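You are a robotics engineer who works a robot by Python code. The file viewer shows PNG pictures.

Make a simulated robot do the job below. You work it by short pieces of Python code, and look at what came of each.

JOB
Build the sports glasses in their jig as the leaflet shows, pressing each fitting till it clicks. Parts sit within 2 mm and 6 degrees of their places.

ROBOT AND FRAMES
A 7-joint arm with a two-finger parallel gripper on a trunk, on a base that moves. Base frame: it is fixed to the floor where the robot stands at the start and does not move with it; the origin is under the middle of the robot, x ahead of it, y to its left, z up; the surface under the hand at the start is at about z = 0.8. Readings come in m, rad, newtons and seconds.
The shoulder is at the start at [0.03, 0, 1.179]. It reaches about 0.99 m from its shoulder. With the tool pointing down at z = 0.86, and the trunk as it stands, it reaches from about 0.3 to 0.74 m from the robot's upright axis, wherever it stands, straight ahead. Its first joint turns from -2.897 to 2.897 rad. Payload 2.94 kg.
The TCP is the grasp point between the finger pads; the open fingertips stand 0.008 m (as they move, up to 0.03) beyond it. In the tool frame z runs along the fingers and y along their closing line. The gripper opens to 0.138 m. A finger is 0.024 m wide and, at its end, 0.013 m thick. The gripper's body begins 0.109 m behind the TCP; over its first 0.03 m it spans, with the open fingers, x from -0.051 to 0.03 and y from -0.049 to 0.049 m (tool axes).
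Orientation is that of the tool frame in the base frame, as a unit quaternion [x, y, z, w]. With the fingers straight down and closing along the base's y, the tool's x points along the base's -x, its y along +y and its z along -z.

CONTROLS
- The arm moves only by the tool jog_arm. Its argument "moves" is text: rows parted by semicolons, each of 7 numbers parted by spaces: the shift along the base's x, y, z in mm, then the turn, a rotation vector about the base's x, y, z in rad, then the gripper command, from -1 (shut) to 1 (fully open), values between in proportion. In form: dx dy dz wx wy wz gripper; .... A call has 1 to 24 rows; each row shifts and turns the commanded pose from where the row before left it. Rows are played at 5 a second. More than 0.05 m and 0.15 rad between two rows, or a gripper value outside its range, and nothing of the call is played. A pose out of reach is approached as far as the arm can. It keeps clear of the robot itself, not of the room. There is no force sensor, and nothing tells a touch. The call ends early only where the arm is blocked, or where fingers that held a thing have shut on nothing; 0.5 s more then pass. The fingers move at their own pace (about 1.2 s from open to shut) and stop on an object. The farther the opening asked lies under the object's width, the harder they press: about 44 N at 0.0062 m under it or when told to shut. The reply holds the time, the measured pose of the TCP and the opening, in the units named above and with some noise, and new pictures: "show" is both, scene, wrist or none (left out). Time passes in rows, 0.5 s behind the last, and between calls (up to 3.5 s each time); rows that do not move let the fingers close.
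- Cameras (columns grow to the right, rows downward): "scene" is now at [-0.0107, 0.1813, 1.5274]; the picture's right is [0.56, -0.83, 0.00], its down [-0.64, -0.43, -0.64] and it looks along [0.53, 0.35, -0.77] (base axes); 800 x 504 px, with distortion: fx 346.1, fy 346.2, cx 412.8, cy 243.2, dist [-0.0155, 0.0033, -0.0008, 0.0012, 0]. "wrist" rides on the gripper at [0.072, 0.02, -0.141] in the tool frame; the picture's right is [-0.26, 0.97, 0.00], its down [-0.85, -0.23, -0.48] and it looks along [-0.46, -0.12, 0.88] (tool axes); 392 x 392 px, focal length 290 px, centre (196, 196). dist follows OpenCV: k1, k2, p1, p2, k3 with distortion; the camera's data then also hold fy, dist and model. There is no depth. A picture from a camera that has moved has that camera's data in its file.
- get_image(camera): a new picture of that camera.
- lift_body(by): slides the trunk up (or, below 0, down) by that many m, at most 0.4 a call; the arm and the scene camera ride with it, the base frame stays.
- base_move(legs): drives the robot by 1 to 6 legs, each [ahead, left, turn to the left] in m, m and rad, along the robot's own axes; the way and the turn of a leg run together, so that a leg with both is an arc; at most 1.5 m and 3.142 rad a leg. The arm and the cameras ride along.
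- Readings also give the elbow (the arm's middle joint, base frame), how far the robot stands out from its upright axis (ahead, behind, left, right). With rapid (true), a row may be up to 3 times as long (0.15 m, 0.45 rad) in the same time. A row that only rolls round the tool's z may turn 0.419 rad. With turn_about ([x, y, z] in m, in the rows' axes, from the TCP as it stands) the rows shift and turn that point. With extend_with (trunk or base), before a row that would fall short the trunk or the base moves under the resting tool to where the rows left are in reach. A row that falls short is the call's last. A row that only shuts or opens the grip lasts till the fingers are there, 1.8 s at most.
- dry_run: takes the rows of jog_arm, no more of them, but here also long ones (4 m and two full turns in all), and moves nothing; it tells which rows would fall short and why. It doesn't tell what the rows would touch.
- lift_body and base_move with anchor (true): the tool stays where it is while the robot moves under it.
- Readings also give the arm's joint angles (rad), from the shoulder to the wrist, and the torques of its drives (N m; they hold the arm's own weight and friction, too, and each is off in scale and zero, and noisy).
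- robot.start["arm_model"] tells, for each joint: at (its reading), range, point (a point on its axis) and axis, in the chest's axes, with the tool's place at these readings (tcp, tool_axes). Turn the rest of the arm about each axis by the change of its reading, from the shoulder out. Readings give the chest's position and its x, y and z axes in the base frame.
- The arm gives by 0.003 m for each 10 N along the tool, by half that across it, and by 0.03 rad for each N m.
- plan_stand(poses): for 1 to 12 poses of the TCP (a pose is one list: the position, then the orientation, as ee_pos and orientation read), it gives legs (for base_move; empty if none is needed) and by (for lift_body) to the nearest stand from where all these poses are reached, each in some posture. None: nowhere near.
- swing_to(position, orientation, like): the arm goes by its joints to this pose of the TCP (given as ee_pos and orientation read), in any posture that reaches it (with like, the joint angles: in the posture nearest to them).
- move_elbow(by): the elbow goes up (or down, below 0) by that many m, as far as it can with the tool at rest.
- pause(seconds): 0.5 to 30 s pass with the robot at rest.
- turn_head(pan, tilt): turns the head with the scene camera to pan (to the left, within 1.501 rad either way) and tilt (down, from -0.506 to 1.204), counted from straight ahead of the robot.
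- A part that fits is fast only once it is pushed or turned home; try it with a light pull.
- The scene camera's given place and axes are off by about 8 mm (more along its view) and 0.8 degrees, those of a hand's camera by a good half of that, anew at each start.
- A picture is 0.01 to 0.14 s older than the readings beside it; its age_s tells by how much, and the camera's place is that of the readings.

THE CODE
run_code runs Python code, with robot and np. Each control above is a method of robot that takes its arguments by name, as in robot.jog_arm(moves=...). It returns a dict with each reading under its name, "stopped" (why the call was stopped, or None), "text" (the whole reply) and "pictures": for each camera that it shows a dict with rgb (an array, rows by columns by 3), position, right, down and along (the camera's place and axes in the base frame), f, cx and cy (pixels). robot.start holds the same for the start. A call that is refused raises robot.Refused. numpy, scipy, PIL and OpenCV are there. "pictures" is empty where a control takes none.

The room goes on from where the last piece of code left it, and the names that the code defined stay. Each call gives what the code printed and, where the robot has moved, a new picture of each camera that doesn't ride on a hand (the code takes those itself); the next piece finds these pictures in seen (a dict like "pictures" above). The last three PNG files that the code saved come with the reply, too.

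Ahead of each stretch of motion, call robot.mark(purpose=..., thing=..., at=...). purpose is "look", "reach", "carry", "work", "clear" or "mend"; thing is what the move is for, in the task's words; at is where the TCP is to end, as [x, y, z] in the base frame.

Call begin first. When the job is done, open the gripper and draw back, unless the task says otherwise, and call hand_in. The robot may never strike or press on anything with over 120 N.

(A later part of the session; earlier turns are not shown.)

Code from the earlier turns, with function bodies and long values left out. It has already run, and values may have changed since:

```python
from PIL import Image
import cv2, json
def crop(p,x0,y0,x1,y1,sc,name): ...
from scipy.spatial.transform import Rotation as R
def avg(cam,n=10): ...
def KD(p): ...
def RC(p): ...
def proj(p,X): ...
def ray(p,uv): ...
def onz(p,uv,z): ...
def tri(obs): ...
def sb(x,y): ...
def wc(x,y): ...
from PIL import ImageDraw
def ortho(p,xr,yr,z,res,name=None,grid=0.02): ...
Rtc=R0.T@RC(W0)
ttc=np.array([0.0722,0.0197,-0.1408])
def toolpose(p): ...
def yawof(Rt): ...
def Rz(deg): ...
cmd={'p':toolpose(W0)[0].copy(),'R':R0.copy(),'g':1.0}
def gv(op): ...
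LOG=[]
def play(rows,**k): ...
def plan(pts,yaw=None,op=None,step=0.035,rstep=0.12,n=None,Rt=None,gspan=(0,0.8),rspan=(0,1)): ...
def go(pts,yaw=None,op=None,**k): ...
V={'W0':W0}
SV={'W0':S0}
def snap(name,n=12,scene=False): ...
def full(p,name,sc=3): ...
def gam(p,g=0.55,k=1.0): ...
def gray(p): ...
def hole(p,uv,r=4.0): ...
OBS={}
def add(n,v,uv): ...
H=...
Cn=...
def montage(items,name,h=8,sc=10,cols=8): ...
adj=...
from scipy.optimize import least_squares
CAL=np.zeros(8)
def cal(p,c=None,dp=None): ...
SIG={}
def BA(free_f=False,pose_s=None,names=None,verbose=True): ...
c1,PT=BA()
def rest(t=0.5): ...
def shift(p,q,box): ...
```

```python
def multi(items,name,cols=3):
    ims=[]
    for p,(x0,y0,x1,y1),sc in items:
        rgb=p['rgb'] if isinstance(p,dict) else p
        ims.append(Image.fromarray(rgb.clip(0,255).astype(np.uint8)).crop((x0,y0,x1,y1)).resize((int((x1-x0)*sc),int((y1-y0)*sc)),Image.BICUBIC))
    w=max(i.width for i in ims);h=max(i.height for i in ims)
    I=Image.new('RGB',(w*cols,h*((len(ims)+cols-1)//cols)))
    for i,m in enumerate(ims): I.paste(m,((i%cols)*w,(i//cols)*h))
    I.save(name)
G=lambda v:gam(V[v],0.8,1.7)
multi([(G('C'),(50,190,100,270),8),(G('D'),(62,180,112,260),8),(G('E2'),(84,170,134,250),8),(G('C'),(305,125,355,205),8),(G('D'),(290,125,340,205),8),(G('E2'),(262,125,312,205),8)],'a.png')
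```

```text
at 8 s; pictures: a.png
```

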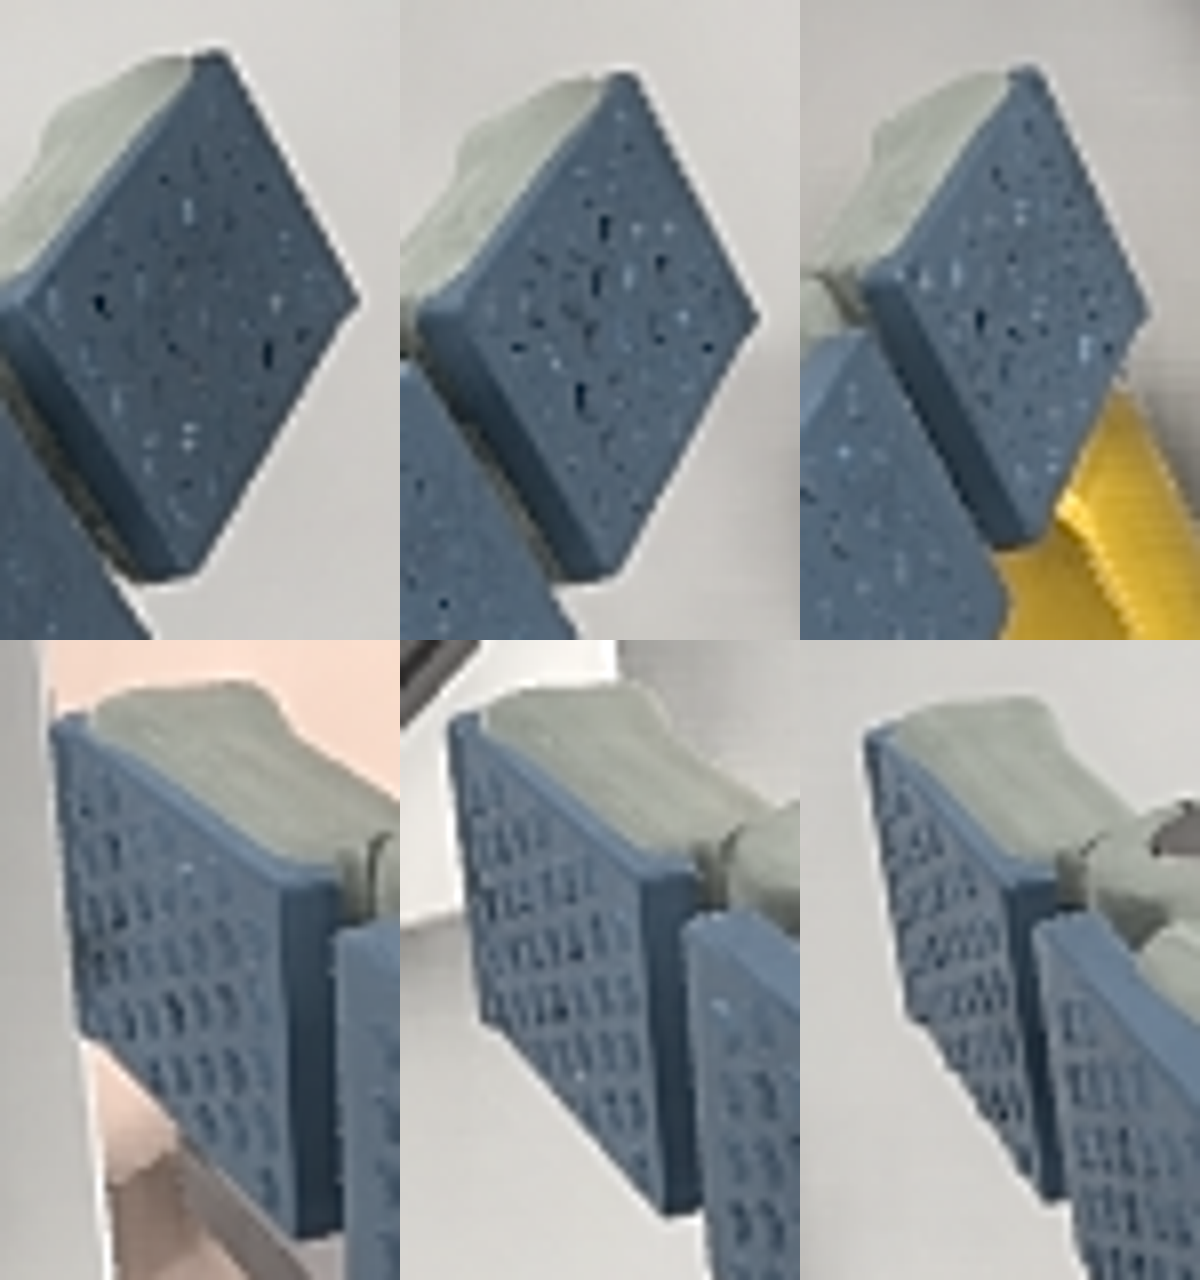

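```python
FO=[]
def addf(op,org,side,pts,sc=8):
    for k,xy in enumerate(pts):
        if xy is not None: FO.append((op,side,k,np.array(org)+np.array(xy)/sc-.5))
addf(.1378,(50,190),-1,[(226,52),(361,300),(22,308),(196,572)])
addf(.1247,(62,180),-1,[(234,73),(361,318),(62,315),(218,575)])
addf(.0994,(84,170),-1,[(240,68),(353,312),(103,282),(242,540)])
addf(.1378,(305,125),1,[(51,84),(80,394),(280,245),(297,601)])
addf(.1247,(290,125),1,[(47,82),(81,383),(238,240),(265,579)])
addf(.0994,(262,125),1,[(63,98),(107,381),(205,246),(244,563)])
def toolcam(c):
    Rc=R.from_rotvec(c[3:6]).as_matrix()@Rtc
    return dict(position=ttc+c[:3],right=Rc[:,0],down=Rc[:,1],along=Rc[:,2],f=290.5*(1+c[6]),cx=195.5,cy=195.5,dist=np.array([c[7],0,0,0,0]))
def fres(c,fp,ops):
    w,L,g=fp[:3]; zt=dict(zip(ops,fp[3:]))
    X=np.array([[w*(1 if k%2==0 else -1),s*(op/2+g),zt[op]-(L if k>=2 else 0)] for op,s,k,uv in FO])
    return proj(toolcam(c),X)-np.array([f[3] for f in FO])
def fitf():
    ops=sorted({f[0] for f in FO},reverse=True)
    def res(x):
        c=np.r_[x[:6],0,0]
        return np.r_[fres(c,x[6:],ops).ravel()/.4,x[:6]/np.array([.004,.004,.006,.008,.008,.008]),x[8]/0.001]
    s=least_squares(res,np.r_[np.zeros(6),.012,.025,0,np.full(len(ops),.012)],x_scale=1e-3)
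    sd=np.sqrt(np.diag(np.linalg.inv(s.jac.T@s.jac)))
    print(ops,(s.x*1000).round(2),(sd*1000).round(2),s.cost); print(fres(np.r_[s.x[:6],0,0],s.x[6:],ops).round(1).T)
fitf()
```

```text
[0.1378, 0.1247, 0.0994] [ -3.03  -0.12   0.   -10.48  27.84   6.31  11.53  34.7    1.1   16.68
  22.89  31.66] [0.56 0.53 6.   2.54 3.08 1.45 0.09 0.33 0.4  6.1  6.11 6.15] 66.26861350485034
[[ 0.1 -0.9  0.7 -0.4  0.3 -0.7  0.4 -0.1 -0.1 -1.   1.   0.3  0.2  0.3
  -0.4 -0.   0.2  0.4 -0.5 -0.1  0.6  0.8 -0.9 -0.1]
 [-0.1 -0.2 -0.8  1.3  0.2  0.1 -1.2  1.   0.3 -0.1 -0.9  1.  -0.1 -1.3
   0.4  0.3  0.3 -1.1  0.3  0.4  0.  -1.1  0.3  0.6]]
at 8 s; pictures: none, as the robot has not moved
```

```python
def fres(c,fp,ops):
    w,L,g,w2,g2=fp[:5]; zt=dict(zip(ops,fp[5:]))
    X=np.array([[(w if k<2 else w2)*(1 if k%2==0 else -1),s*(op/2+(g if k<2 else g2)),zt[op]-(L if k>=2 else 0)] for op,s,k,uv in FO])
    return proj(toolcam(c),X)-np.array([f[3] for f in FO])
def fitf(rs=.008):
    ops=sorted({f[0] for f in FO},reverse=True)
    def res(x):
        c=np.r_[x[:6],0,0]
        return np.r_[fres(c,x[6:],ops).ravel()/.4,x[:6]/np.array([.004,.004,.006,rs,rs,rs]),x[8]/0.001]
    s=least_squares(res,np.r_[np.zeros(6),.012,.025,0,.012,0,np.full(len(ops),.012)],x_scale=1e-3)
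    sd=np.sqrt(np.diag(np.linalg.inv(s.jac.T@s.jac)))
    print(ops,(s.x*1000).round(2),(sd*1000).round(2),s.cost); print(fres(np.r_[s.x[:6],0,0],s.x[6:],ops).round(1).T)
fitf(); fitf(0.001)
```

```text
[0.1378, 0.1247, 0.0994] [ 0.38  1.83  0.    0.36 -3.59 11.47 11.69 31.45 -0.54 11.39  1.04 10.66
 16.57 24.76] [0.7  0.61 6.   3.   4.98 1.69 0.11 0.45 0.42 0.1  0.39 6.13 6.15 6.18] 13.004582215962696
[[-0.1  0.   0.5 -0.1  0.1  0.1 -0.2 -0.1 -0.1 -0.1 -0.  -0.2 -0.  -0.
   0.1  0.1 -0.2  0.   0.1  0.2 -0.2  0.1 -0.4  0.3]
 [ 0.1  0.3 -0.5  0.2  0.2  0.5 -0.8  0.1 -0.   0.1 -0.5  0.4 -0.1 -0.3
   0.7 -0.2  0.1 -0.3  0.4 -0.2 -0.3 -0.3  0.3  0. ]]
[0.1378, 0.1247, 0.0994] [ 0.08  0.91  0.   -2.72 -0.11  6.13 11.7  31.72 -0.44 11.39  1.03 11.31
 17.24 25.46] [0.46 0.22 6.   0.89 0.99 0.68 0.1  0.28 0.38 0.1  0.39 6.07 6.08 6.1 ] 47.293984580773056
[[-0.2 -0.2  0.4 -0.4  0.1 -0.1 -0.1 -0.3 -0.1 -0.3  0.2 -0.3  0.1 -0.1
   0.3  0.1 -0.1 -0.   0.3  0.2 -0.1  0.1 -0.1  0.3]
 [-0.5 -0.  -1.  -0.1 -0.2  0.2 -1.3 -0.2 -0.4 -0.1 -0.9  0.2  0.3  0.1
   1.1  0.2  0.5  0.   0.7  0.2  0.  -0.1  0.6  0.3]]
at 8 s; pictures: none, as the robot has not moved
```

```python
def toolpose2(p):
    return toolpose(p)
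for v,ee in {'W0':[0.3843,0.1238,1.0807],'A':[0.4097,0.1994,0.9996],'B':[0.4199,0.2548,0.9312],'C':[0.4277,0.305,0.9049],'D':[0.4435,0.3709,0.9034],'E':[0.472,0.4755,0.9049],'E2':[0.4718,0.4758,0.905]}.items(): V[v]['ee']=np.array(ee)
DP={}
def cal(p,c=None,dp=None):
    c=CAL if c is None else c
    t,Rt=toolpose(p); t=0.5*t+0.5*p['ee']
    if dp is not None: t=t+dp[:3]; Rt=R.from_rotvec(dp[3:]).as_matrix()@Rt
    Rc=Rt@R.from_rotvec(c[3:6]).as_matrix()@Rtc
    q=dict(p); q['position']=t+Rt@(ttc+c[:3]); q['right'],q['down'],q['along']=Rc.T
    q['cx']=195.5;q['cy']=195.5;q['f']=p['f']*(1+c[6]); q['dist']=np.array([c[7],0,0,0,0]); q['t']=t;q['Rt']=Rt
    return q
def C(v): return cal(V[v],None,DP.get(v))
def snap(name,n=12,scene=False):
    p=avg('wrist',n); r=LOG[-1]; p['opening']=r['opening']; p['tq']=np.array(r['joint torques']); p['qj']=np.array(r['joint angles']); p['cmd']=cmd['p'].copy(); p['cmdR']=cmd['R'].copy(); p['g']=cmd['g']; p['ee']=np.array(r['ee_pos']); p['r']=r; V[name]=p
    t,Rt=toolpose(p)
    print(name,'t=%.1f'%r['clock'],'cmd',cmd['p'],'cam-cmd',((t-cmd['p'])*1000).round(1),'ee-cmd',((p['ee']-cmd['p'])*1000).round(1),'ypr',yawof(Rt).round(2),'op',r['opening'],'\n   tq',r['joint torques'],'q',r['joint angles'])
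    if scene: SV[name]=avg('scene',8)
    return p
def BA(pose_s=(0.0004,0.0008),names=None,verbose=True,free_f=False):
    global CAL,FP,FOPS
    names=names or [n for n in OBS if len(OBS[n])>=2]
    views=sorted({v for n in names for v in OBS[n]})
    X0=np.array([tri([(cal(V[v]),uv) for v,uv in OBS[n].items()])[0] for n in names])
    nv=len(views); ops=sorted({f[0] for f in FO},reverse=True); nf=5+len(ops); o=8+nf
    def res(x,det=False):
        c=x[:8]; dp=x[o:o+6*nv].reshape(-1,6); X=x[o+6*nv:].reshape(-1,3)
        out=[];D={}
        for j,v in enumerate(views):
            q=cal(V[v],c,dp[j]); idx=[i for i,n in enumerate(names) if v in OBS[n]]
            e=proj(q,X[idx])-np.array([OBS[names[i]][v] for i in idx])
            s=np.array([SIG.get(names[i],0.35) for i in idx])
            out.append((e/s[:,None]).ravel())
            for i,ee in zip(idx,e): D.setdefault(names[i],{})[v]=ee.round(1).tolist()
        out.append(c/np.array([.004,.004,.0001,.008,.008,.008,.01 if free_f else 1e-5,.03 if free_f else 1e-5]))
        out.append((dp/np.array([pose_s[0]]*3+[pose_s[1]]*3)).ravel())
        out.append(fres(c,x[8:o],ops).ravel()/.5); out.append([x[10]/.001])
        return D if det else np.concatenate(out)
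    x0=np.r_[CAL,.0117,.031,0,.0114,.001,np.full(len(ops),.02),np.zeros(6*nv),X0.ravel()]
    s=least_squares(res,x0,loss='soft_l1',f_scale=2,x_scale=1e-3)
    sd=np.sqrt(np.diag(np.linalg.inv(s.jac.T@s.jac)))
    X=s.x[o+6*nv:].reshape(-1,3); D=res(s.x,True)
    print('cost',round(s.cost,1),'n',len(s.fun)-len(s.x),'cal',(s.x[:8]*1000).round(2),'sd',(sd[:8]*1000).round(2)); print(ops,(s.x[8:o]*1000).round(2))
    if verbose:
        for i,n in enumerate(names):
            if verbose is True or n in verbose: print(n,X[i],D[n])
    for j,v in enumerate(views):
        DP[v]=s.x[o+6*j:o+6+6*j]
        if verbose is True: print(v,(DP[v]*1000).round(2))
    CAL=s.x[:8]; FP=s.x[8:o]; FOPS=ops
    PT.update(dict(zip(names,X)))
for n in ['jigFL','jigNL','tabLN','tabLF','standNR','standFR','standNL']:
    uv=OBS[n]['E']; b=(max(int(uv[0])-15,0),max(int(uv[1])-15,0),min(int(uv[0])+15,392),int(uv[1])+15)
    add(n,'E2',uv+shift(V['E'],V['E2'],b))
BA()
print(tri([(C('D'),wc(499,845)),(C('E'),wc(562,585))]),tri([(C('D'),wc(440,860)),(C('E'),wc(492,605))]))
```

```text
cost 39.1 n 142 cal [-0.26  1.37 -0.   -1.57  3.48  8.76  0.   -0.  ] sd [0.51 0.44 0.1  1.75 1.69 1.3  0.01 0.01]
[0.1378, 0.1247, 0.0994] [11.73 31.97 -0.21 11.41  1.2  12.04 18.06 26.37]
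nose [0.4137 0.2982 0.8233] {'A': [-0.1, 0.0], 'B': [-0.0, 0.0], 'C': [0.1, 0.1], 'D': [-0.0, 0.0], 'W0': [-0.1, -0.0]}
pinL [0.449  0.3372 0.8274] {'A': [0.1, -0.1], 'B': [-0.1, 0.1], 'C': [0.2, 0.1], 'D': [-0.1, -0.0], 'W0': [-0.2, 0.0]}
pinR [0.463  0.2792 0.8271] {'A': [0.1, -0.0], 'B': [-0.1, 0.1], 'C': [0.1, -0.1], 'D': [-0.0, 0.0]}
sockR [0.443  0.2215 0.8499] {'A': [-0.0, 0.2], 'B': [0.3, 0.0], 'C': [-0.1, -0.1], 'W0': [-0.1, -0.2]}
sockL [0.4047 0.3797 0.8506] {'B': [-0.1, -0.1], 'C': [-0.1, 0.1], 'D': [0.1, 0.0]}
jigNR [0.3847 0.1842 0.8067] {'A': [0.1, 0.1], 'B': [-0.1, -0.0], 'W0': [0.0, -0.2]}
jigFR [0.4936 0.211  0.8094] {'A': [0.1, -0.2], 'B': [0.0, 0.6], 'C': [0.2, -0.1], 'W0': [-0.6, 0.3]}
jigFL [0.4458 0.4134 0.8049] {'B': [0.0, -0.1], 'C': [0.2, 0.1], 'D': [0.1, 0.1], 'E': [-0.1, -0.1], 'E2': [-0.2, -0.0]}
jigNL [0.336  0.3863 0.8056] {'A': [0.1, -0.0], 'C': [0.0, -0.0], 'E': [-0.0, -0.0], 'E2': [-0.0, -0.0]}
tabRN [0.4363 0.1734 0.7963] {'A': [-0.2, -0.2], 'B': [0.1, 0.0], 'W0': [0.2, 0.3]}
tabRF [0.4598 0.1794 0.7952] {'A': [0.0, 0.2], 'B': [0.1, -0.1], 'W0': [-0.1, 0.0]}
tabLN [0.3769 0.4195 0.7979] {'A': [0.1, -0.2], 'B': [0.3, 0.1], 'D': [0.0, 0.0], 'E': [-0.2, -0.2], 'E2': [-0.1, -0.1]}
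tabLF [0.3992 0.4251 0.7969] {'D': [-0.1, -0.0], 'E': [0.0, 0.0], 'E2': [0.1, 0.0]}
trayNL [0.3953 0.116  0.7985] {'A': [-0.1, 0.2], 'W0': [-0.0, -0.3]}
trayNR [0.4191 0.0164 0.8   ] {'A': [0.0, -0.0], 'W0': [0.0, 0.1]}
trayFL [0.5903 0.1623 0.7975] {'A': [0.0, 0.2], 'B': [0.0, -0.1], 'W0': [-0.0, -0.0]}
table [ 0.4011 -0.0115  0.7938] {'A': [-0.0, 0.0], 'W0': [-0.0, -0.0]}
wallNL [0.349  0.3389 0.8263] {'A': [0.5, 0.1], 'C': [-0.0, -0.2], 'D': [-0.2, -0.4], 'W0': [0.3, -0.2]}
wallFR [0.475  0.2718 0.8246] {'A': [-0.1, 0.1], 'B': [0.0, -0.1], 'C': [0.0, 0.1]}
wallFL [0.4562 0.3492 0.8243] {'A': [-0.2, -0.3], 'B': [-0.1, -0.3], 'C': [-0.5, 0.3], 'D': [0.6, 0.1], 'W0': [0.2, 0.5]}
standNR [0.4369 0.4543 0.7951] {'B': [-0.6, -0.7], 'C': [-0.2, 0.1], 'D': [0.1, 0.8], 'E': [0.1, 0.0], 'E2': [0.2, -0.1]}
standFR [0.5316 0.4769 0.7956] {'B': [-0.6, 0.5], 'C': [0.3, 0.3], 'D': [0.5, -0.7], 'E': [-0.1, 0.1], 'E2': [-0.1, 0.1]}
standNL [0.4094 0.5722 0.7952] {'D': [0.0, 0.0], 'E': [-0.0, -0.1], 'E2': [0.0, 0.1]}
A [-0.03  0.29  0.32  0.19  0.1   0.48]
B [-0.08  0.57 -0.4   0.1   0.09  0.01]
C [-0.24  0.34  0.59  0.31  0.13  0.03]
D [-0.51 -0.03 -0.13  0.03  0.05  0.32]
E [ 0.67 -0.42 -0.17 -0.11 -0.28  0.23]
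E2 [ 0.63 -0.2  -0.1  -0.04 -0.24  0.22]
W0 [-0.25 -0.56 -0.02 -0.39  0.27 -0.45]
(array([0.4809, 0.5233, 0.8114]), [array([0.1, 0. ]), array([-0.1, -0. ])]) (array([0.5027, 0.5288, 0.8123]), [array([0.1, 0. ]), array([-0.1, -0. ])])
at 8 s; pictures: none, as the robot has not moved
```

```python
def settle(rows,n=1): return rows+[[0,0,0,0,0,0,rows[-1][6]]]*n
play(settle(plan([[0.483,0.513,0.893],[0.4857,0.5246,0.872]],yaw=103.6,op=0.056,step=0.025)))
full(snap('F',scene=True),'a.png')
crop(gam(V['F'],0.8,1.5),130,30,310,260,5.5,'b.png')
```

```text
F t=9.2 cmd [0.4857 0.5246 0.872 ] cam-cmd [1.1 0.4 2. ] ee-cmd [-0.7  0.1  1.7] ypr [103.54   0.16  -0.29] op 0.0557 
   tq [-0.48, -26.45, 1.98, -7.11, -0.05, -0.03, 0.12] q [-0.75, 1.34, 0.367, 0.606, -0.379, 1.241, -0.84]
at 9 s; pictures: scene, a.png, b.png
```

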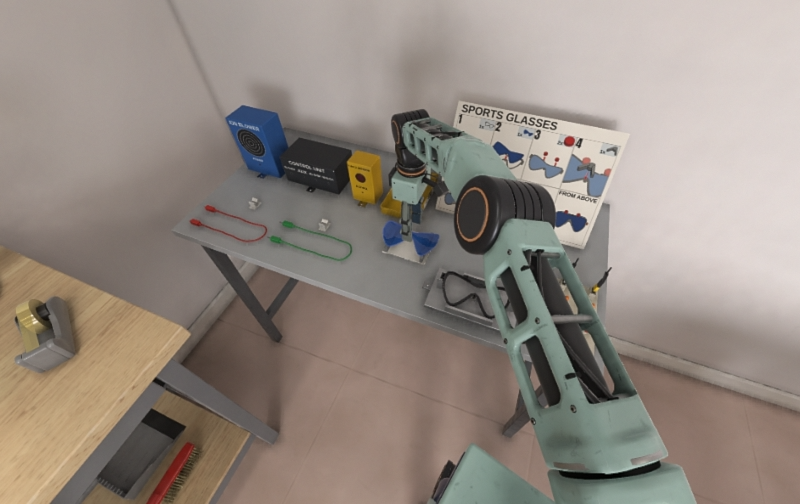

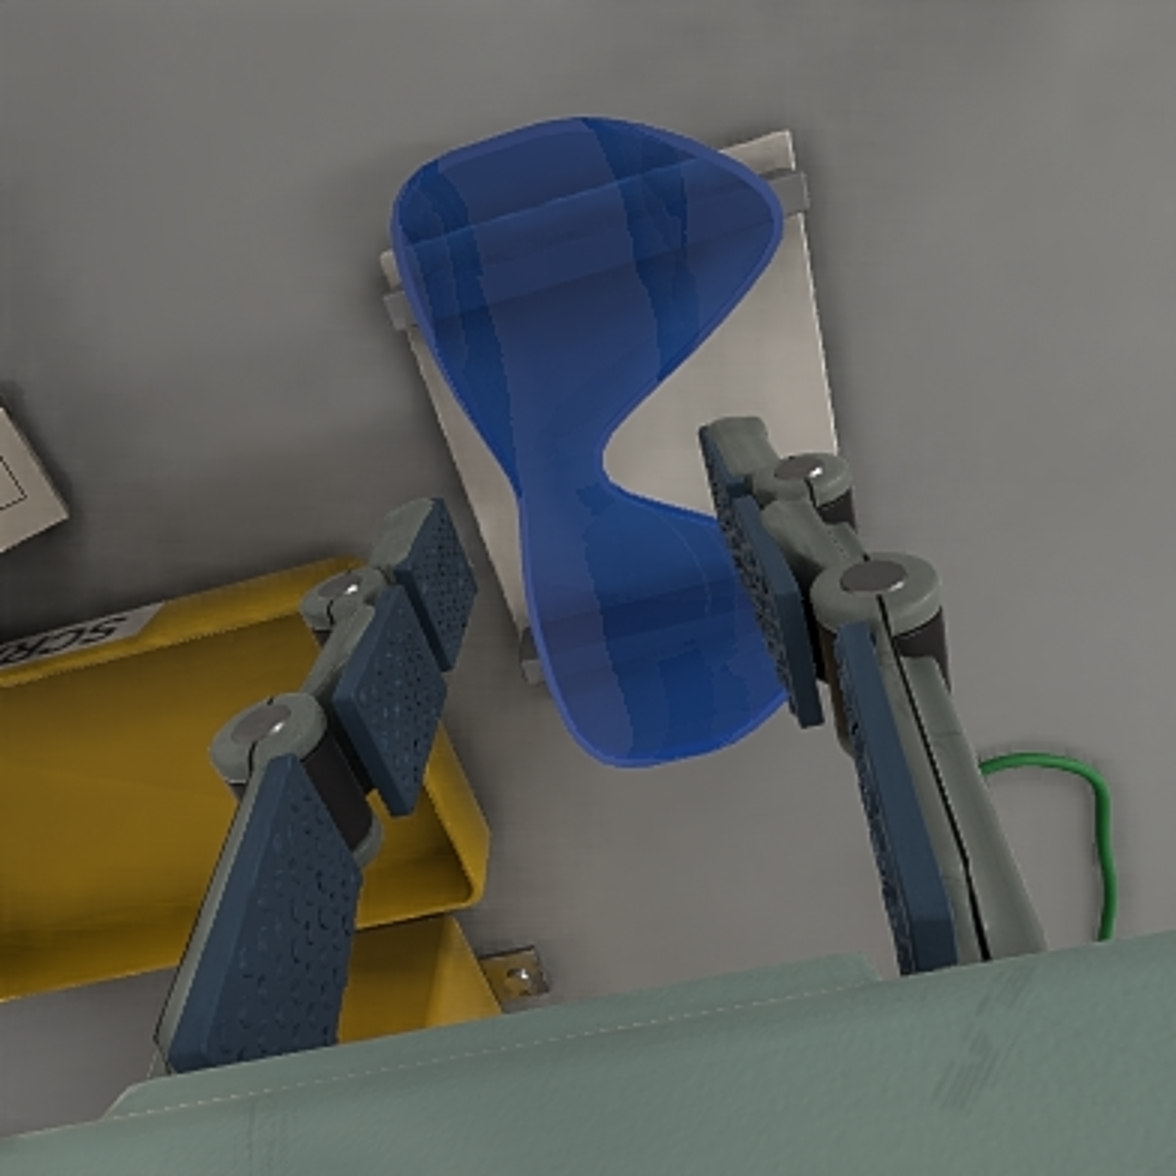

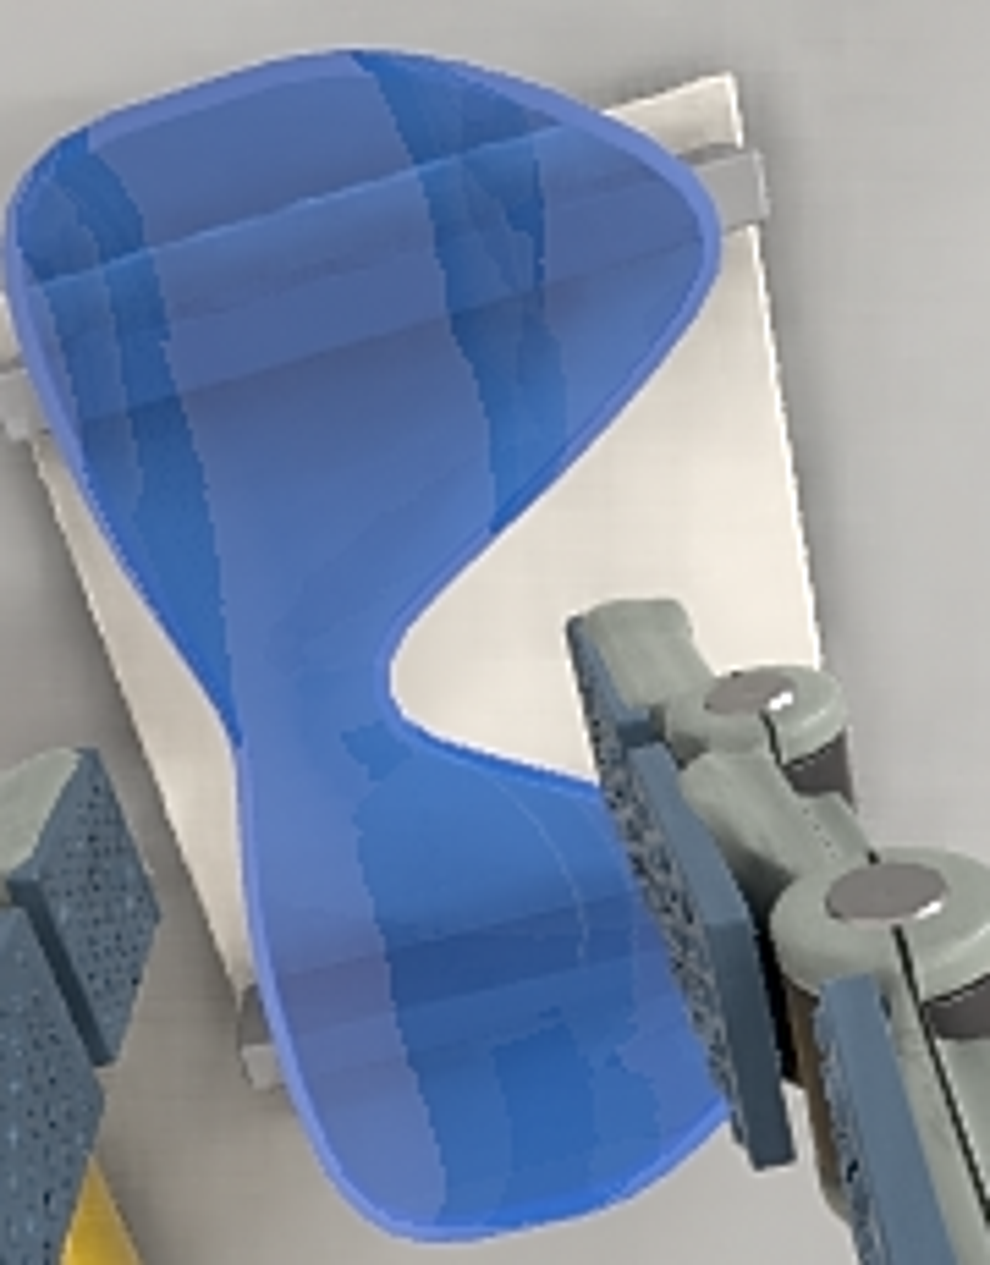

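```python
from scipy.ndimage import map_coordinates, gaussian_filter, gaussian_filter1d, binary_fill_holes
from scipy.interpolate import CubicSpline
from scipy.spatial import cKDTree
def lens_edge(p,excl=None):
    a=p['rgb']; bl=a[...,2]-a[...,1]
    sc=4; B=cv2.resize(bl,None,fx=sc,fy=sc,interpolation=cv2.INTER_CUBIC)
    m=(B>24).astype(np.uint8); m=cv2.morphologyEx(m,cv2.MORPH_OPEN,np.ones((9,9),np.uint8))
    cs,_=cv2.findContours(m,cv2.RETR_EXTERNAL,cv2.CHAIN_APPROX_NONE); out=[]
    for c in cs:
        if cv2.contourArea(c)<400*16: continue
        c=(c[:,0].astype(float)+.5)/sc-.5; c=gaussian_filter1d(c,6,axis=0,mode='wrap')
        t=np.roll(c,-4,0)-np.roll(c,4,0); t/=np.linalg.norm(t,axis=1,keepdims=True); n=np.c_[-t[:,1],t[:,0]]
        c=c[::6];n=n[::6]
        smp=lambda im,P:map_coordinates(im,[P[...,1],P[...,0]],order=3,mode='nearest')
        if smp(bl,c+2*n).mean()>smp(bl,c-2*n).mean(): n=-n
        s=np.arange(-2,2.01,.1); P=c[:,None]+s[None,:,None]*n[:,None]
        Y=a@np.array([.55,.45,0]); pr=smp(Y,P); gr=np.gradient(pr,axis=1); k=gr.argmax(1)
        o=np.stack([smp(a[...,i],c+3.5*n) for i in range(3)],1)
        ok=(gr.max(1)>1.5)&(k>2)&(k<len(s)-3)&(o[:,0]>=o[:,1]-1.5)&(o[:,0]>=o[:,2]-3)&(o[:,0]>65)
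        out.append((c+s[k][:,None]*n)[ok])
    return np.vstack(out)
def overlay(p,curves,name,box=(0,0,392,392),sc=3,g=None):
    x0,y0,x1,y1=box; rgb=p['rgb'] if g is None else gam(p,*g)
    I=Image.fromarray(rgb.clip(0,255).astype(np.uint8)).crop(box).resize((int((x1-x0)*sc),int((y1-y0)*sc)),Image.BICUBIC); d=ImageDraw.Draw(I)
    for uv,col,kind in curves:
        q=(np.atleast_2d(uv)+.5-[x0,y0])*sc-.5
        if kind=='l': d.line([tuple(a) for a in q],fill=col)
        elif kind=='+':
            for a in q: d.line((a[0]-5,a[1],a[0]+5,a[1]),fill=col); d.line((a[0],a[1]-5,a[0],a[1]+5),fill=col)
        else:
            for a in q: d.ellipse((a[0]-1,a[1]-1,a[0]+1,a[1]+1),fill=col)
    if name: I.save(name)
    return I
add('standNR','F',np.array([130,30])+np.array([733,70])/5.5-.5)
add('railRN','F',np.array([130,30])+np.array([768,218])/5.5-.5); add('railRN','E',wc(719,403)); add('railRN','D',wc(620,722)); SIG['railRN']=1
add('railLF','F',np.array([130,30])+np.array([252,1090])/5.5-.5); add('railLF','E',wc(503,755)); SIG['railLF']=1
add('leafC','F',wc(69,516)); add('leafC','E',wc(129,624)); SIG['leafC']=.7
addf(.0557,(130,30),-1,[(97,749),(161,918),(33,882),(114,1066)],5.5); addf(.0557,(130,30),1,[(565,622),None,None,None],5.5)
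BA(verbose=['standNR','railRN','railLF','leafC','nose','pinL','pinR','sockL','sockR'])
LE={v:lens_edge(V[v]) for v in ['C','D','E','E2','F']}
def sdist(P,poly):
    tr=cKDTree(poly); d,i=tr.query(P); t=np.roll(poly,-1,0)-np.roll(poly,1,0); t/=np.linalg.norm(t,axis=1,keepdims=True)+1e-12
    ar=np.sum(poly[:,0]*np.roll(poly[:,1],-1)-poly[:,1]*np.roll(poly[:,0],-1))
    n=np.c_[t[:,1],-t[:,0]]*np.sign(ar)
    return ((P-poly[i])*n[i]).sum(1)
# initial half outline (mm), origin at brow centre, a toward brow, b left
def surf_hit(p,uv,o,Rl,zf):
    d=ray(p,uv)@Rl; c=(p['position']-o)@Rl; z=np.zeros(len(d))
    for _ in range(40):
        X=c+d*((z-c[2])/d[:,2])[:,None]; z=.5*z+.5*zf(X[:,0],X[:,1])
    return X
o0=np.array([0.5027,0.5288,0.812])
import matplotlib; matplotlib.use('Agg')
```

```text
cost 43.7 n 158 cal [ 0.29  1.85 -0.   -0.08  2.55  9.79  0.   -0.  ] sd [0.4  0.35 0.1  1.52 1.63 1.14 0.01 0.01]
[0.1378, 0.1247, 0.0994, 0.0557] [11.81 32.21  0.19 11.47  1.63 12.88 18.98 27.41 33.08]
nose [0.4136 0.2978 0.8235] {'A': [-0.1, 0.1], 'B': [-0.0, 0.0], 'C': [0.1, 0.1], 'D': [-0.0, 0.0], 'W0': [-0.1, -0.0]}
pinL [0.4489 0.3368 0.8277] {'A': [0.1, -0.1], 'B': [-0.1, 0.0], 'C': [0.2, 0.1], 'D': [-0.1, -0.0], 'W0': [-0.2, 0.0]}
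pinR [0.4628 0.2788 0.8274] {'A': [0.1, -0.1], 'B': [-0.1, 0.1], 'C': [0.1, -0.0], 'D': [-0.0, 0.0]}
sockR [0.4427 0.2212 0.8503] {'A': [-0.1, 0.2], 'B': [0.3, 0.1], 'C': [-0.1, -0.1], 'W0': [-0.1, -0.2]}
sockL [0.4047 0.3793 0.8508] {'B': [-0.1, -0.1], 'C': [-0.1, 0.1], 'D': [0.1, 0.0]}
standNR [0.4371 0.453  0.7968] {'B': [-0.7, -0.3], 'C': [-0.3, 0.3], 'D': [0.0, 0.8], 'E': [0.2, -0.6], 'E2': [0.3, -0.8], 'F': [0.1, 0.8]}
railRN [0.4358 0.4676 0.8156] {'D': [0.4, 0.0], 'E': [-0.7, -0.1], 'F': [0.3, 0.0]}
railLF [0.5052 0.5926 0.8048] {'E': [0.7, 0.3], 'F': [-0.6, -0.2]}
leafC [0.6259 0.5386 0.7966] {'E': [-0.2, 0.1], 'F': [0.2, -0.1]}
Traceback (most recent call last):
  File "code19", line 54, in <module>
    import matplotlib; matplotlib.use('Agg')
    ^^^^^^^^^^^^^^^^^
ModuleNotFoundError: No module named 'matplotlib'
at 9 s; pictures: none, as the robot has not moved
```

```python
X=surf_hit(C('E2'),LE['E2'],o0,Rz(13.6),lambda a,b:4.5*np.minimum(b*b,.08**2))
def plotxy(sets,name,rng=(-0.1,0.02,-0.1,0.1),res=0.00015,grid=0.01):
    a0,a1,b0,b1=rng; I=Image.new('RGB',(int((b1-b0)/res),int((a1-a0)/res)),'white'); d=ImageDraw.Draw(I)
    f=lambda a,b:((b1-b)/res,(a1-a)/res)
    for a in np.arange(np.ceil(a0/grid)*grid,a1,grid): d.line([f(a,b0),f(a,b1)],fill=(220,220,220)); d.text(f(a,b1),'%.0f'%(a*1000),fill=0)
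    for b in np.arange(np.ceil(b0/grid)*grid,b1,grid): d.line([f(a0,b),f(a1,b)],fill=(220,220,220)); d.text(f(a1,b),'%.0f'%(b*1000),fill=0)
    for P,col in sets:
        for p in P: x,y=f(p[0],p[1]); d.ellipse((x-1,y-1,x+1,y+1),fill=col)
    I.save(name)
XF=surf_hit(C('F'),LE['F'],o0,Rz(13.6),lambda a,b:4.5*np.minimum(b*b,.08**2))
plotxy([(X,'red'),(XF,'blue')],'a.png')
overlay(V['F'],[(LE['F'],'yellow','.')],'b.png')
```

```text
at 9 s; pictures: a.png, b.png
```

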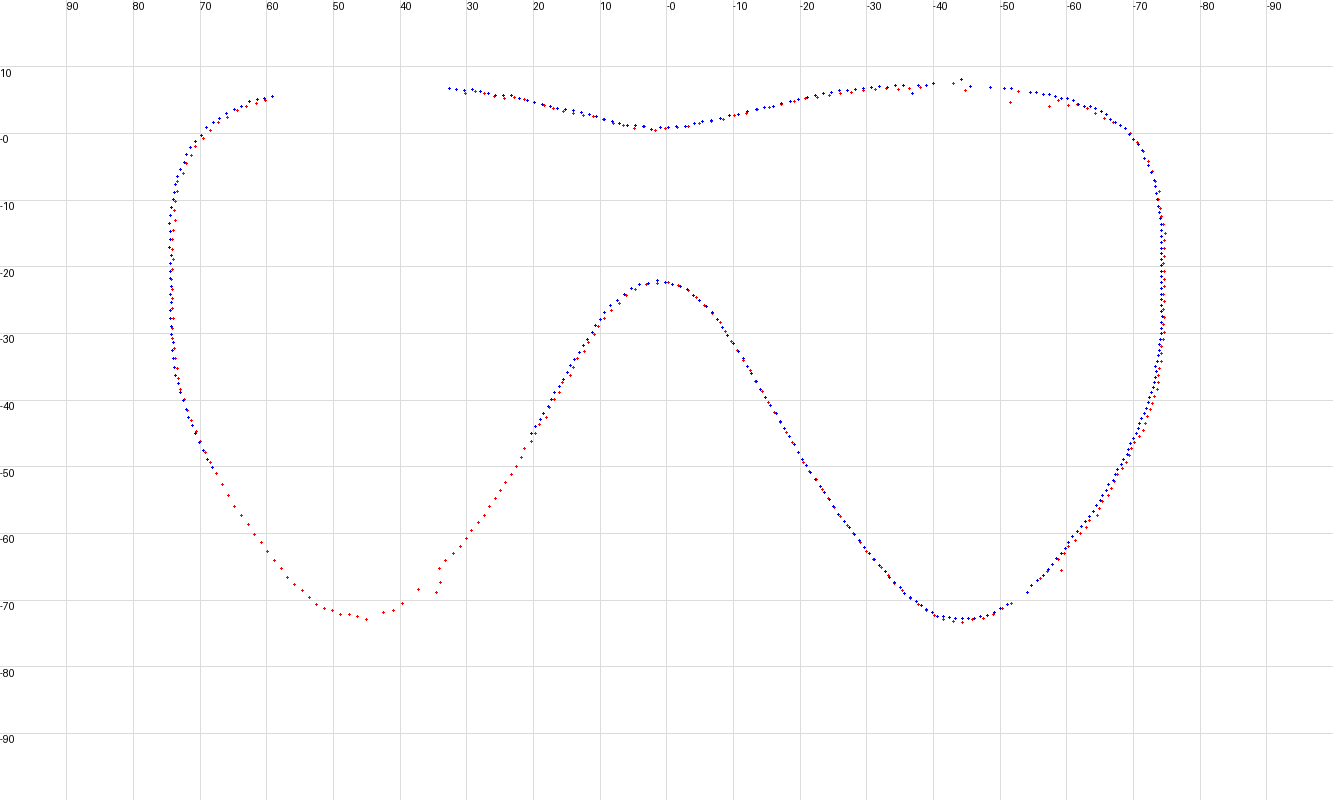

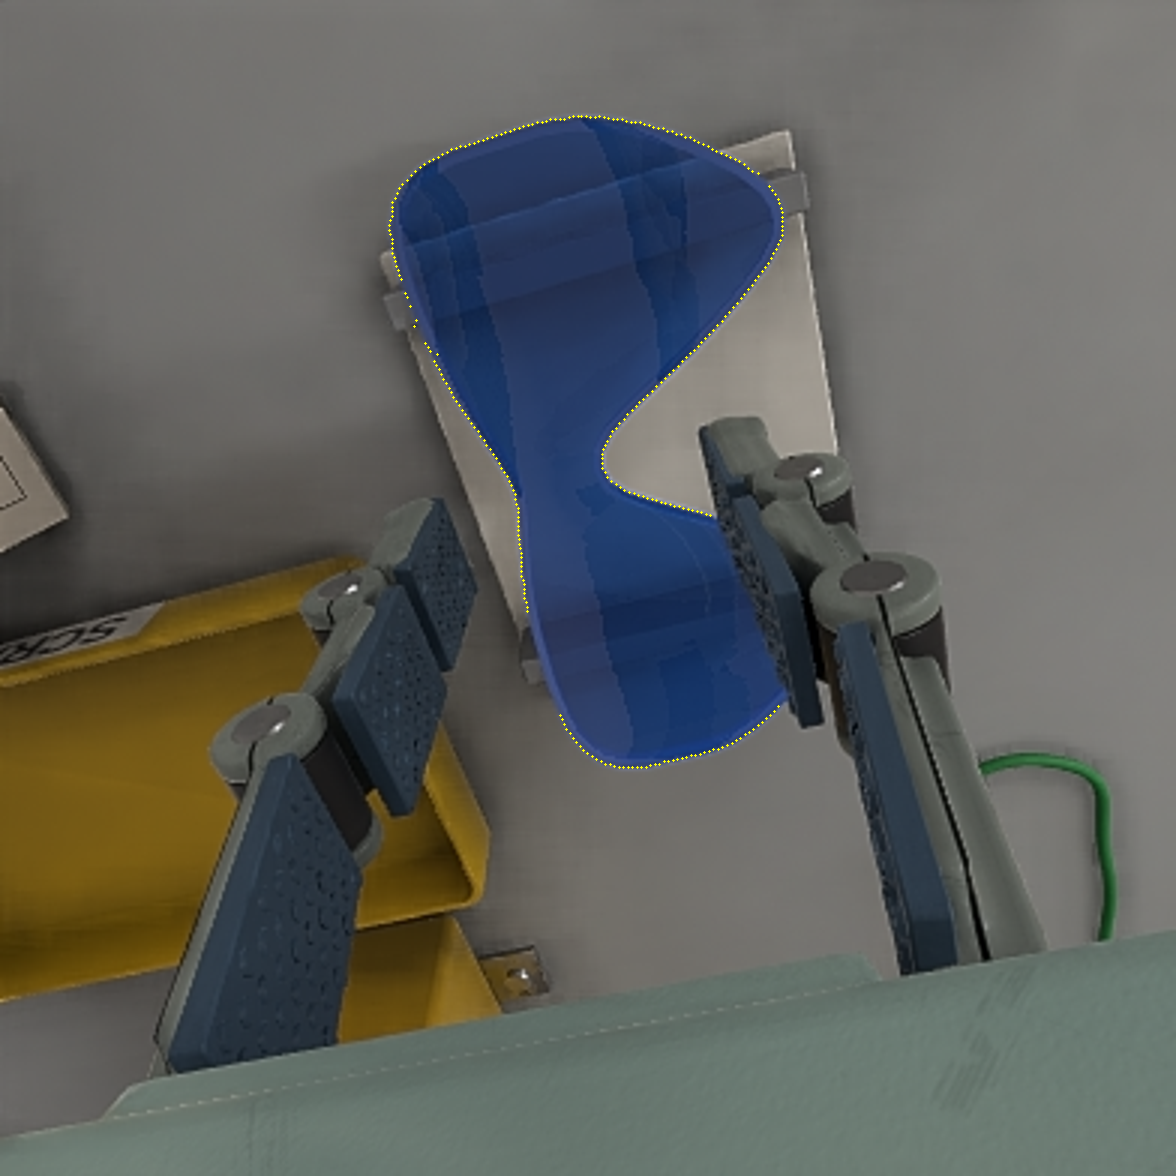

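```python
half=np.array([[0.7,0],[2.5,10],[5,20],[7,33],[7,48],[5,60],[0,69.5],[-10,74],[-24,74.3],[-38,73],[-50,68],[-62,60],[-70,52],[-72.7,45],[-70,37.5],[-62,30.5],[-47,20.5],[-37,14.5],[-29,9.5],[-24,5],[-22.3,0]])/1000
def closed(h): return np.vstack([h,(h[1:-1]*[1,-1])[::-1]])
cl=closed(half); tt=np.r_[0,np.cumsum(np.linalg.norm(np.diff(np.vstack([cl,cl[:1]]),axis=0),axis=1))]
sp=CubicSpline(tt,np.vstack([cl,cl[:1]]),bc_type='periodic'); tn=sp(tt[:len(half)],1); tn/=np.linalg.norm(tn,axis=1,keepdims=True); hn=np.c_[tn[:,1],-tn[:,0]]
def outline(d,N=500):
    c=closed(half+hn*d[:,None]); return CubicSpline(tt,np.vstack([c,c[:1]]),bc_type='periodic')(np.linspace(0,tt[-1],N,endpoint=False))
def zsurf(k,a,b): return k[0]*(b/.07)**2+k[1]*(b/.07)**4+k[2]*((a+.03)/.04)**2
def lens3(d,k,T):
    o=outline(d); z=zsurf(k,o[:,0],o[:,1]); return np.c_[o,z+T/2],np.c_[o,z-T/2]
def pose6(x): return x[:3],(R.from_euler('ZYX',x[3:6])).as_matrix()
def lens_res(q,E,o,Rl,top,bot): return np.minimum(sdist(E,proj(q,o+top@Rl.T)),sdist(E,proj(q,o+bot@Rl.T)))
vs=['C','D','E2','F']
def res(x):
    o,Rl=pose6(x[:6]); k=x[6:9]; T=x[9]; d=x[10:10+len(half)]; dp=x[10+len(half):].reshape(-1,3)
    top,bot=lens3(d,k,T); out=[]
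    for v,e in zip(vs,dp):
        out.append(lens_res(cal(V[v],None,DP[v]+np.r_[e,0,0,0]),LE[v],o,Rl,top,bot)/.5)
    return np.r_[np.concatenate(out),dp.ravel()/.0003,d[0]/1e-5,(T-.003)/.002,x[4:6]/.01]
s=least_squares(res,np.r_[o0,np.radians(13.6),0,0,.022,0,0,.003,np.zeros(len(half)+12)],loss='cauchy',x_scale=1e-3)
LX=s.x; print(s.cost,LX[:3],np.degrees(LX[3:6]),LX[6:10]*1000,(LX[10:]*1000).round(1),np.median(abs(s.fun)))
sd=np.sqrt(np.diag(np.linalg.inv(s.jac.T@s.jac))); print(sd[:10]*1000)
LK=LX[6:9];LT=LX[9];LD=LX[10:10+len(half)]; Ltop,Lbot=lens3(LD,LK,LT)
# frame inner edge
def frame_edges(p):
    a=gray(p); sc=4; B=cv2.resize(a,None,fx=sc,fy=sc,interpolation=cv2.INTER_CUBIC)
    m=(B<58).astype(np.uint8); cs,_=cv2.findContours(m,cv2.RETR_LIST,cv2.CHAIN_APPROX_NONE); out=[]
    for c in cs:
        if len(c)<200: continue
        c=(c[:,0].astype(float)+.5)/sc-.5; c=gaussian_filter1d(c,3,axis=0,mode='wrap')
        t=np.roll(c,-4,0)-np.roll(c,4,0); t/=np.linalg.norm(t,axis=1,keepdims=True)+1e-9; n=np.c_[-t[:,1],t[:,0]]; c=c[::6];n=n[::6]
        smp=lambda im,P:map_coordinates(im,[P[...,1],P[...,0]],order=3,mode='nearest')
        if smp(a,c+2*n).mean()<smp(a,c-2*n).mean(): n=-n
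        s=np.arange(-1.5,1.51,.1); pr=smp(a,c[:,None]+s[None,:,None]*n[:,None]); gr=np.gradient(pr,axis=1); k=gr.argmax(1)
        ok=(gr.max(1)>2.5)&(k>2)&(k<len(s)-3); out.append((c+s[k][:,None]*n)[ok])
    return np.vstack(out)
fy=np.arctan2(*( (PT['sockR']-PT['sockL'])[:2]*[1,-1])); print('frame yaw',np.degrees(fy))
Rf=Rz(np.degrees(fy)); U=Rf[:,0]; Vv=Rf[:,1]
for n in ['nose','pinL','pinR','sockL','sockR','wallFR','wallFL','wallNL','jigFR']: print(n,((PT[n]-PT['nose'])@Rf*1000).round(1))
of=PT['nose']+U*0.029+[0,0,-0.001]
overlay(V['C'],[(proj(C('C'),of+Lbot@Rf.T),'yellow','l')],'a.png',(100,0,310,260),5,(0.6,1.6))
overlay(V['D'],[(proj(C('D'),of+Lbot@Rf.T),'yellow','l')],'b.png',(130,0,330,190),6,(0.6,1.6))
```

```text
70.30636143076791 [0.5025 0.53   0.8117] [13.4545  0.2062 -0.1226] [16.1255  2.7816  0.5645  0.3476] [-0.  -0.1 -0.1 -0.1  0.3  0.7  1.   0.9  1.1  1.2  1.   1.1  0.9  0.4
 -0.5 -0.2  0.1 -0.   0.   0.1 -0.   0.1  0.   0.1 -0.   0.  -0.2  0.
 -0.1  0.6 -0.1  0.1 -0.1] 0.22773372288630364
[0.2546 0.4977 0.6427 1.0628 4.8545 3.3801 1.84   1.6056 0.441  0.2913]
frame yaw 13.52565405374396
nose [0. 0. 0.]
pinL [43.4 29.6  4.2]
pinR [ 43.4 -30.    3.9]
sockL [10.4 81.3 27.3]
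sockR [ 10.4 -81.4  26.8]
wallFR [ 53.3 -40.    1.6]
wallFL [53.3 39.6  1.1]
wallNL [-53.3  54.7   2.9]
jigFR [  57.2 -103.4  -13.7]
at 9 s; pictures: a.png, b.png
```

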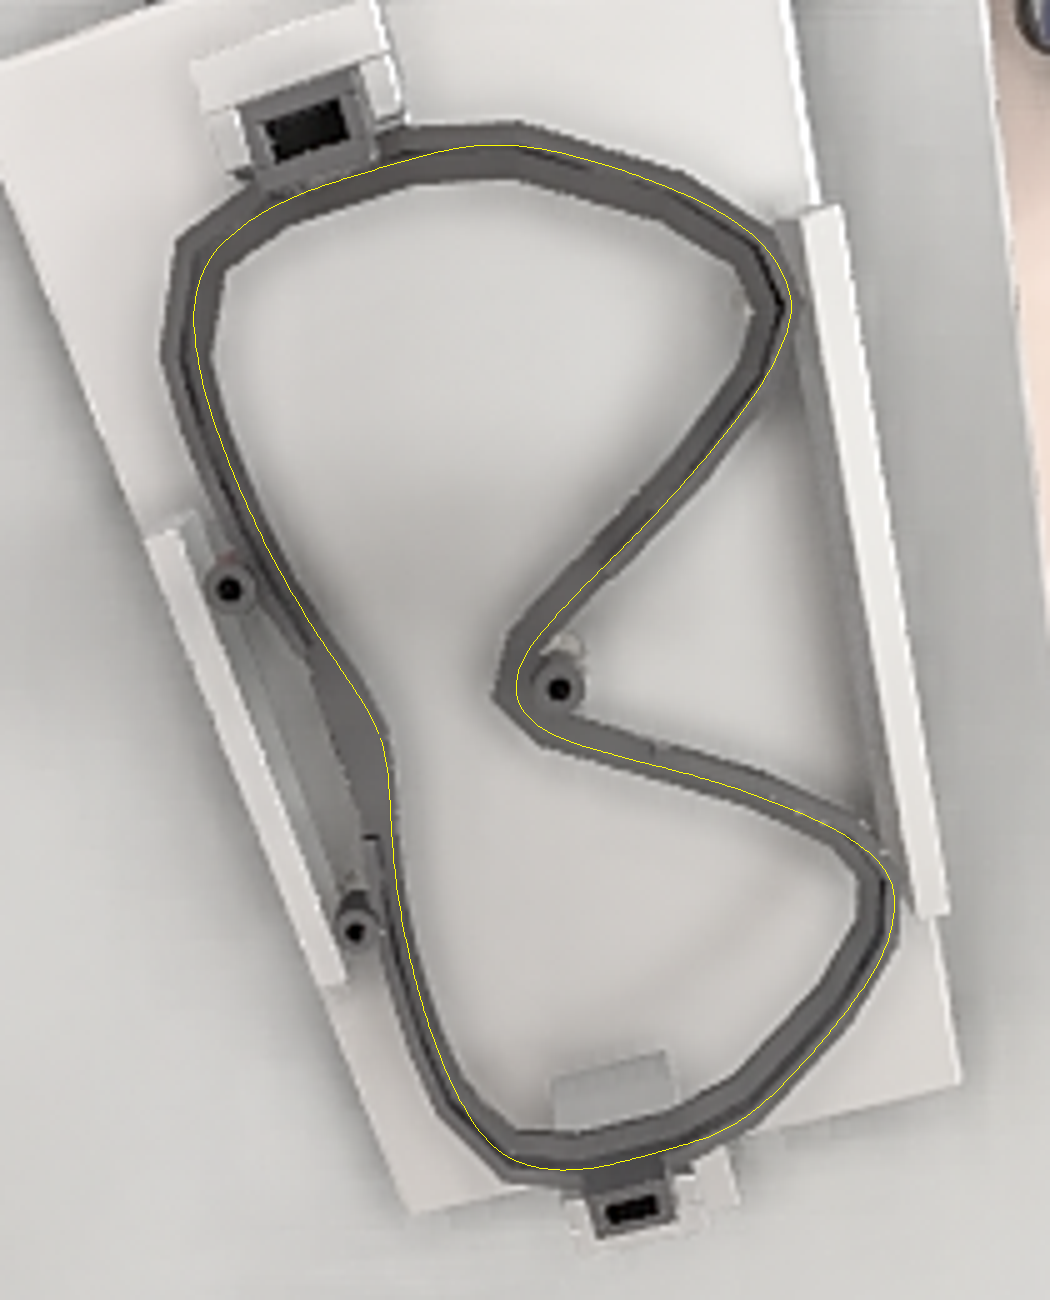

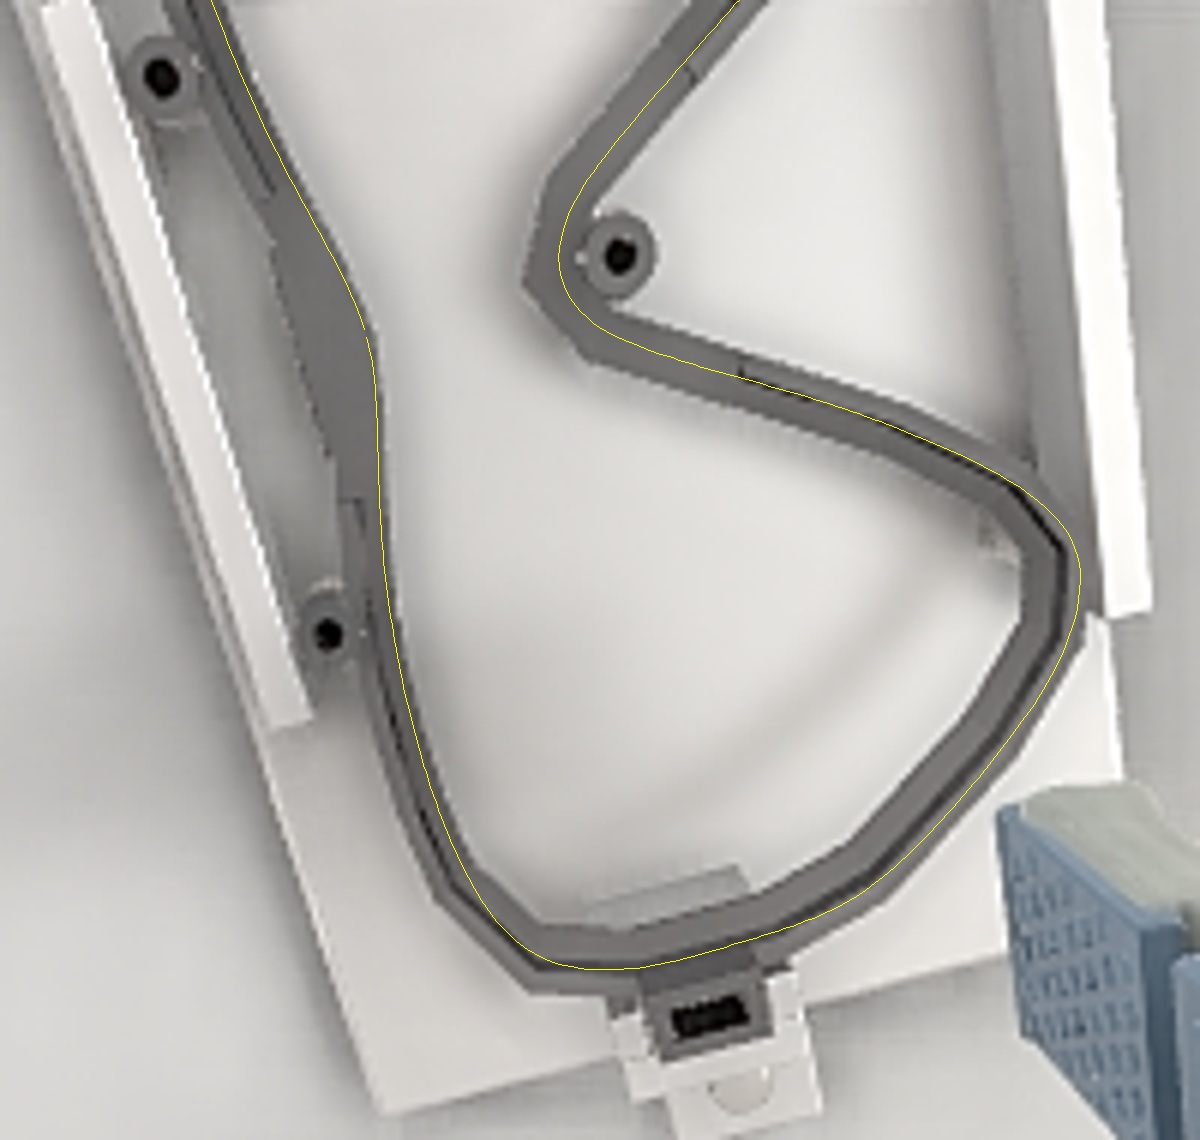

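```python
FE={v:frame_edges(V[v]) for v in ['A','B','C','D']}
of=PT['nose']+U*0.0305+[0,0,-0.002]
Lo=outline(LD)
FI={}
for v in FE:
    X=surf_hit(C(v),FE[v],of,Rf,lambda a,b:zsurf(LK,np.clip(a,-.08,.02),np.clip(b,-.085,.085)))
    sdv=sdist(X[:,:2],Lo); dd=cKDTree(Lo).query(X[:,:2])[0]
    FI[v]=FE[v][(sdv<-0.0005)&(dd<0.007)]
vs=['B','C','D']
def res(x):
    o,Rl=pose6(np.r_[x[:4],0,0]); k=np.r_[x[4:6],LK[2]]; d=x[6:]; top,bot=lens3(d,k,0)
    return np.r_[np.concatenate([sdist(FI[v],proj(C(v),o+top@Rl.T))/.6 for v in vs]),((o-of)@U)/1e-5]
s=least_squares(res,np.r_[of,fy,LK[:2],LD-0.003],loss='cauchy',x_scale=1e-3)
print(s.cost,((s.x[:3]-PT['nose'])@Rf*1000),np.degrees(s.x[3]),s.x[4:6]*1000,((s.x[6:]-LD)*1000).round(1))
def rect(q,o,Rl,zf,rng=(-0.085,0.03,-0.095,0.095),res=0.00015,g=(0.6,2.5),curves=(),name=None):
    a0,a1,b0,b1=rng; A,B=np.meshgrid(np.arange(a1,a0,-res),np.arange(b1,b0,-res),indexing='ij')
    P=o+np.c_[A.ravel(),B.ravel(),zf(A.ravel(),B.ravel())]@Rl.T
    Xc=(P-q['position'])@RC(q); uv=Xc[:,:2]/Xc[:,2:]*q['f']+[q['cx'],q['cy']]
    im=cv2.remap((gam(q,*g) if g else q['rgb']).astype(np.float32),uv[:,0].reshape(A.shape).astype(np.float32),uv[:,1].reshape(A.shape).astype(np.float32),cv2.INTER_CUBIC)
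    I=Image.fromarray(im.clip(0,255).astype(np.uint8)); d=ImageDraw.Draw(I)
    for c,col in curves: d.line([((b1-p[1])/res,(a1-p[0])/res) for p in c],fill=col)
    if name: I.save(name)
    return I
ofit=s.x[:3]; kf=np.r_[s.x[4:6],LK[2]]
for v,nm in zip(vs,'abc'): rect(C(v),ofit,Rf,lambda a,b:zsurf(kf,a,np.clip(b,-.08,.08)),curves=[(Lo,'yellow')],name=nm+'.png')
```

```text
76.72962603110598 [30.4999 -0.0049 -5.4701] 13.49345744287868 [13.5266  3.7598] [-2.3 -2.3 -2.4 -2.4 -2.4 -2.5 -3.4 -2.9 -2.6 -3.1 -3.3 -3.1 -3.2 -3.4
 -3.  -2.7 -2.8 -2.5 -2.5 -2.1 -2.2]
at 9 s; pictures: a.png, b.png, c.png
```

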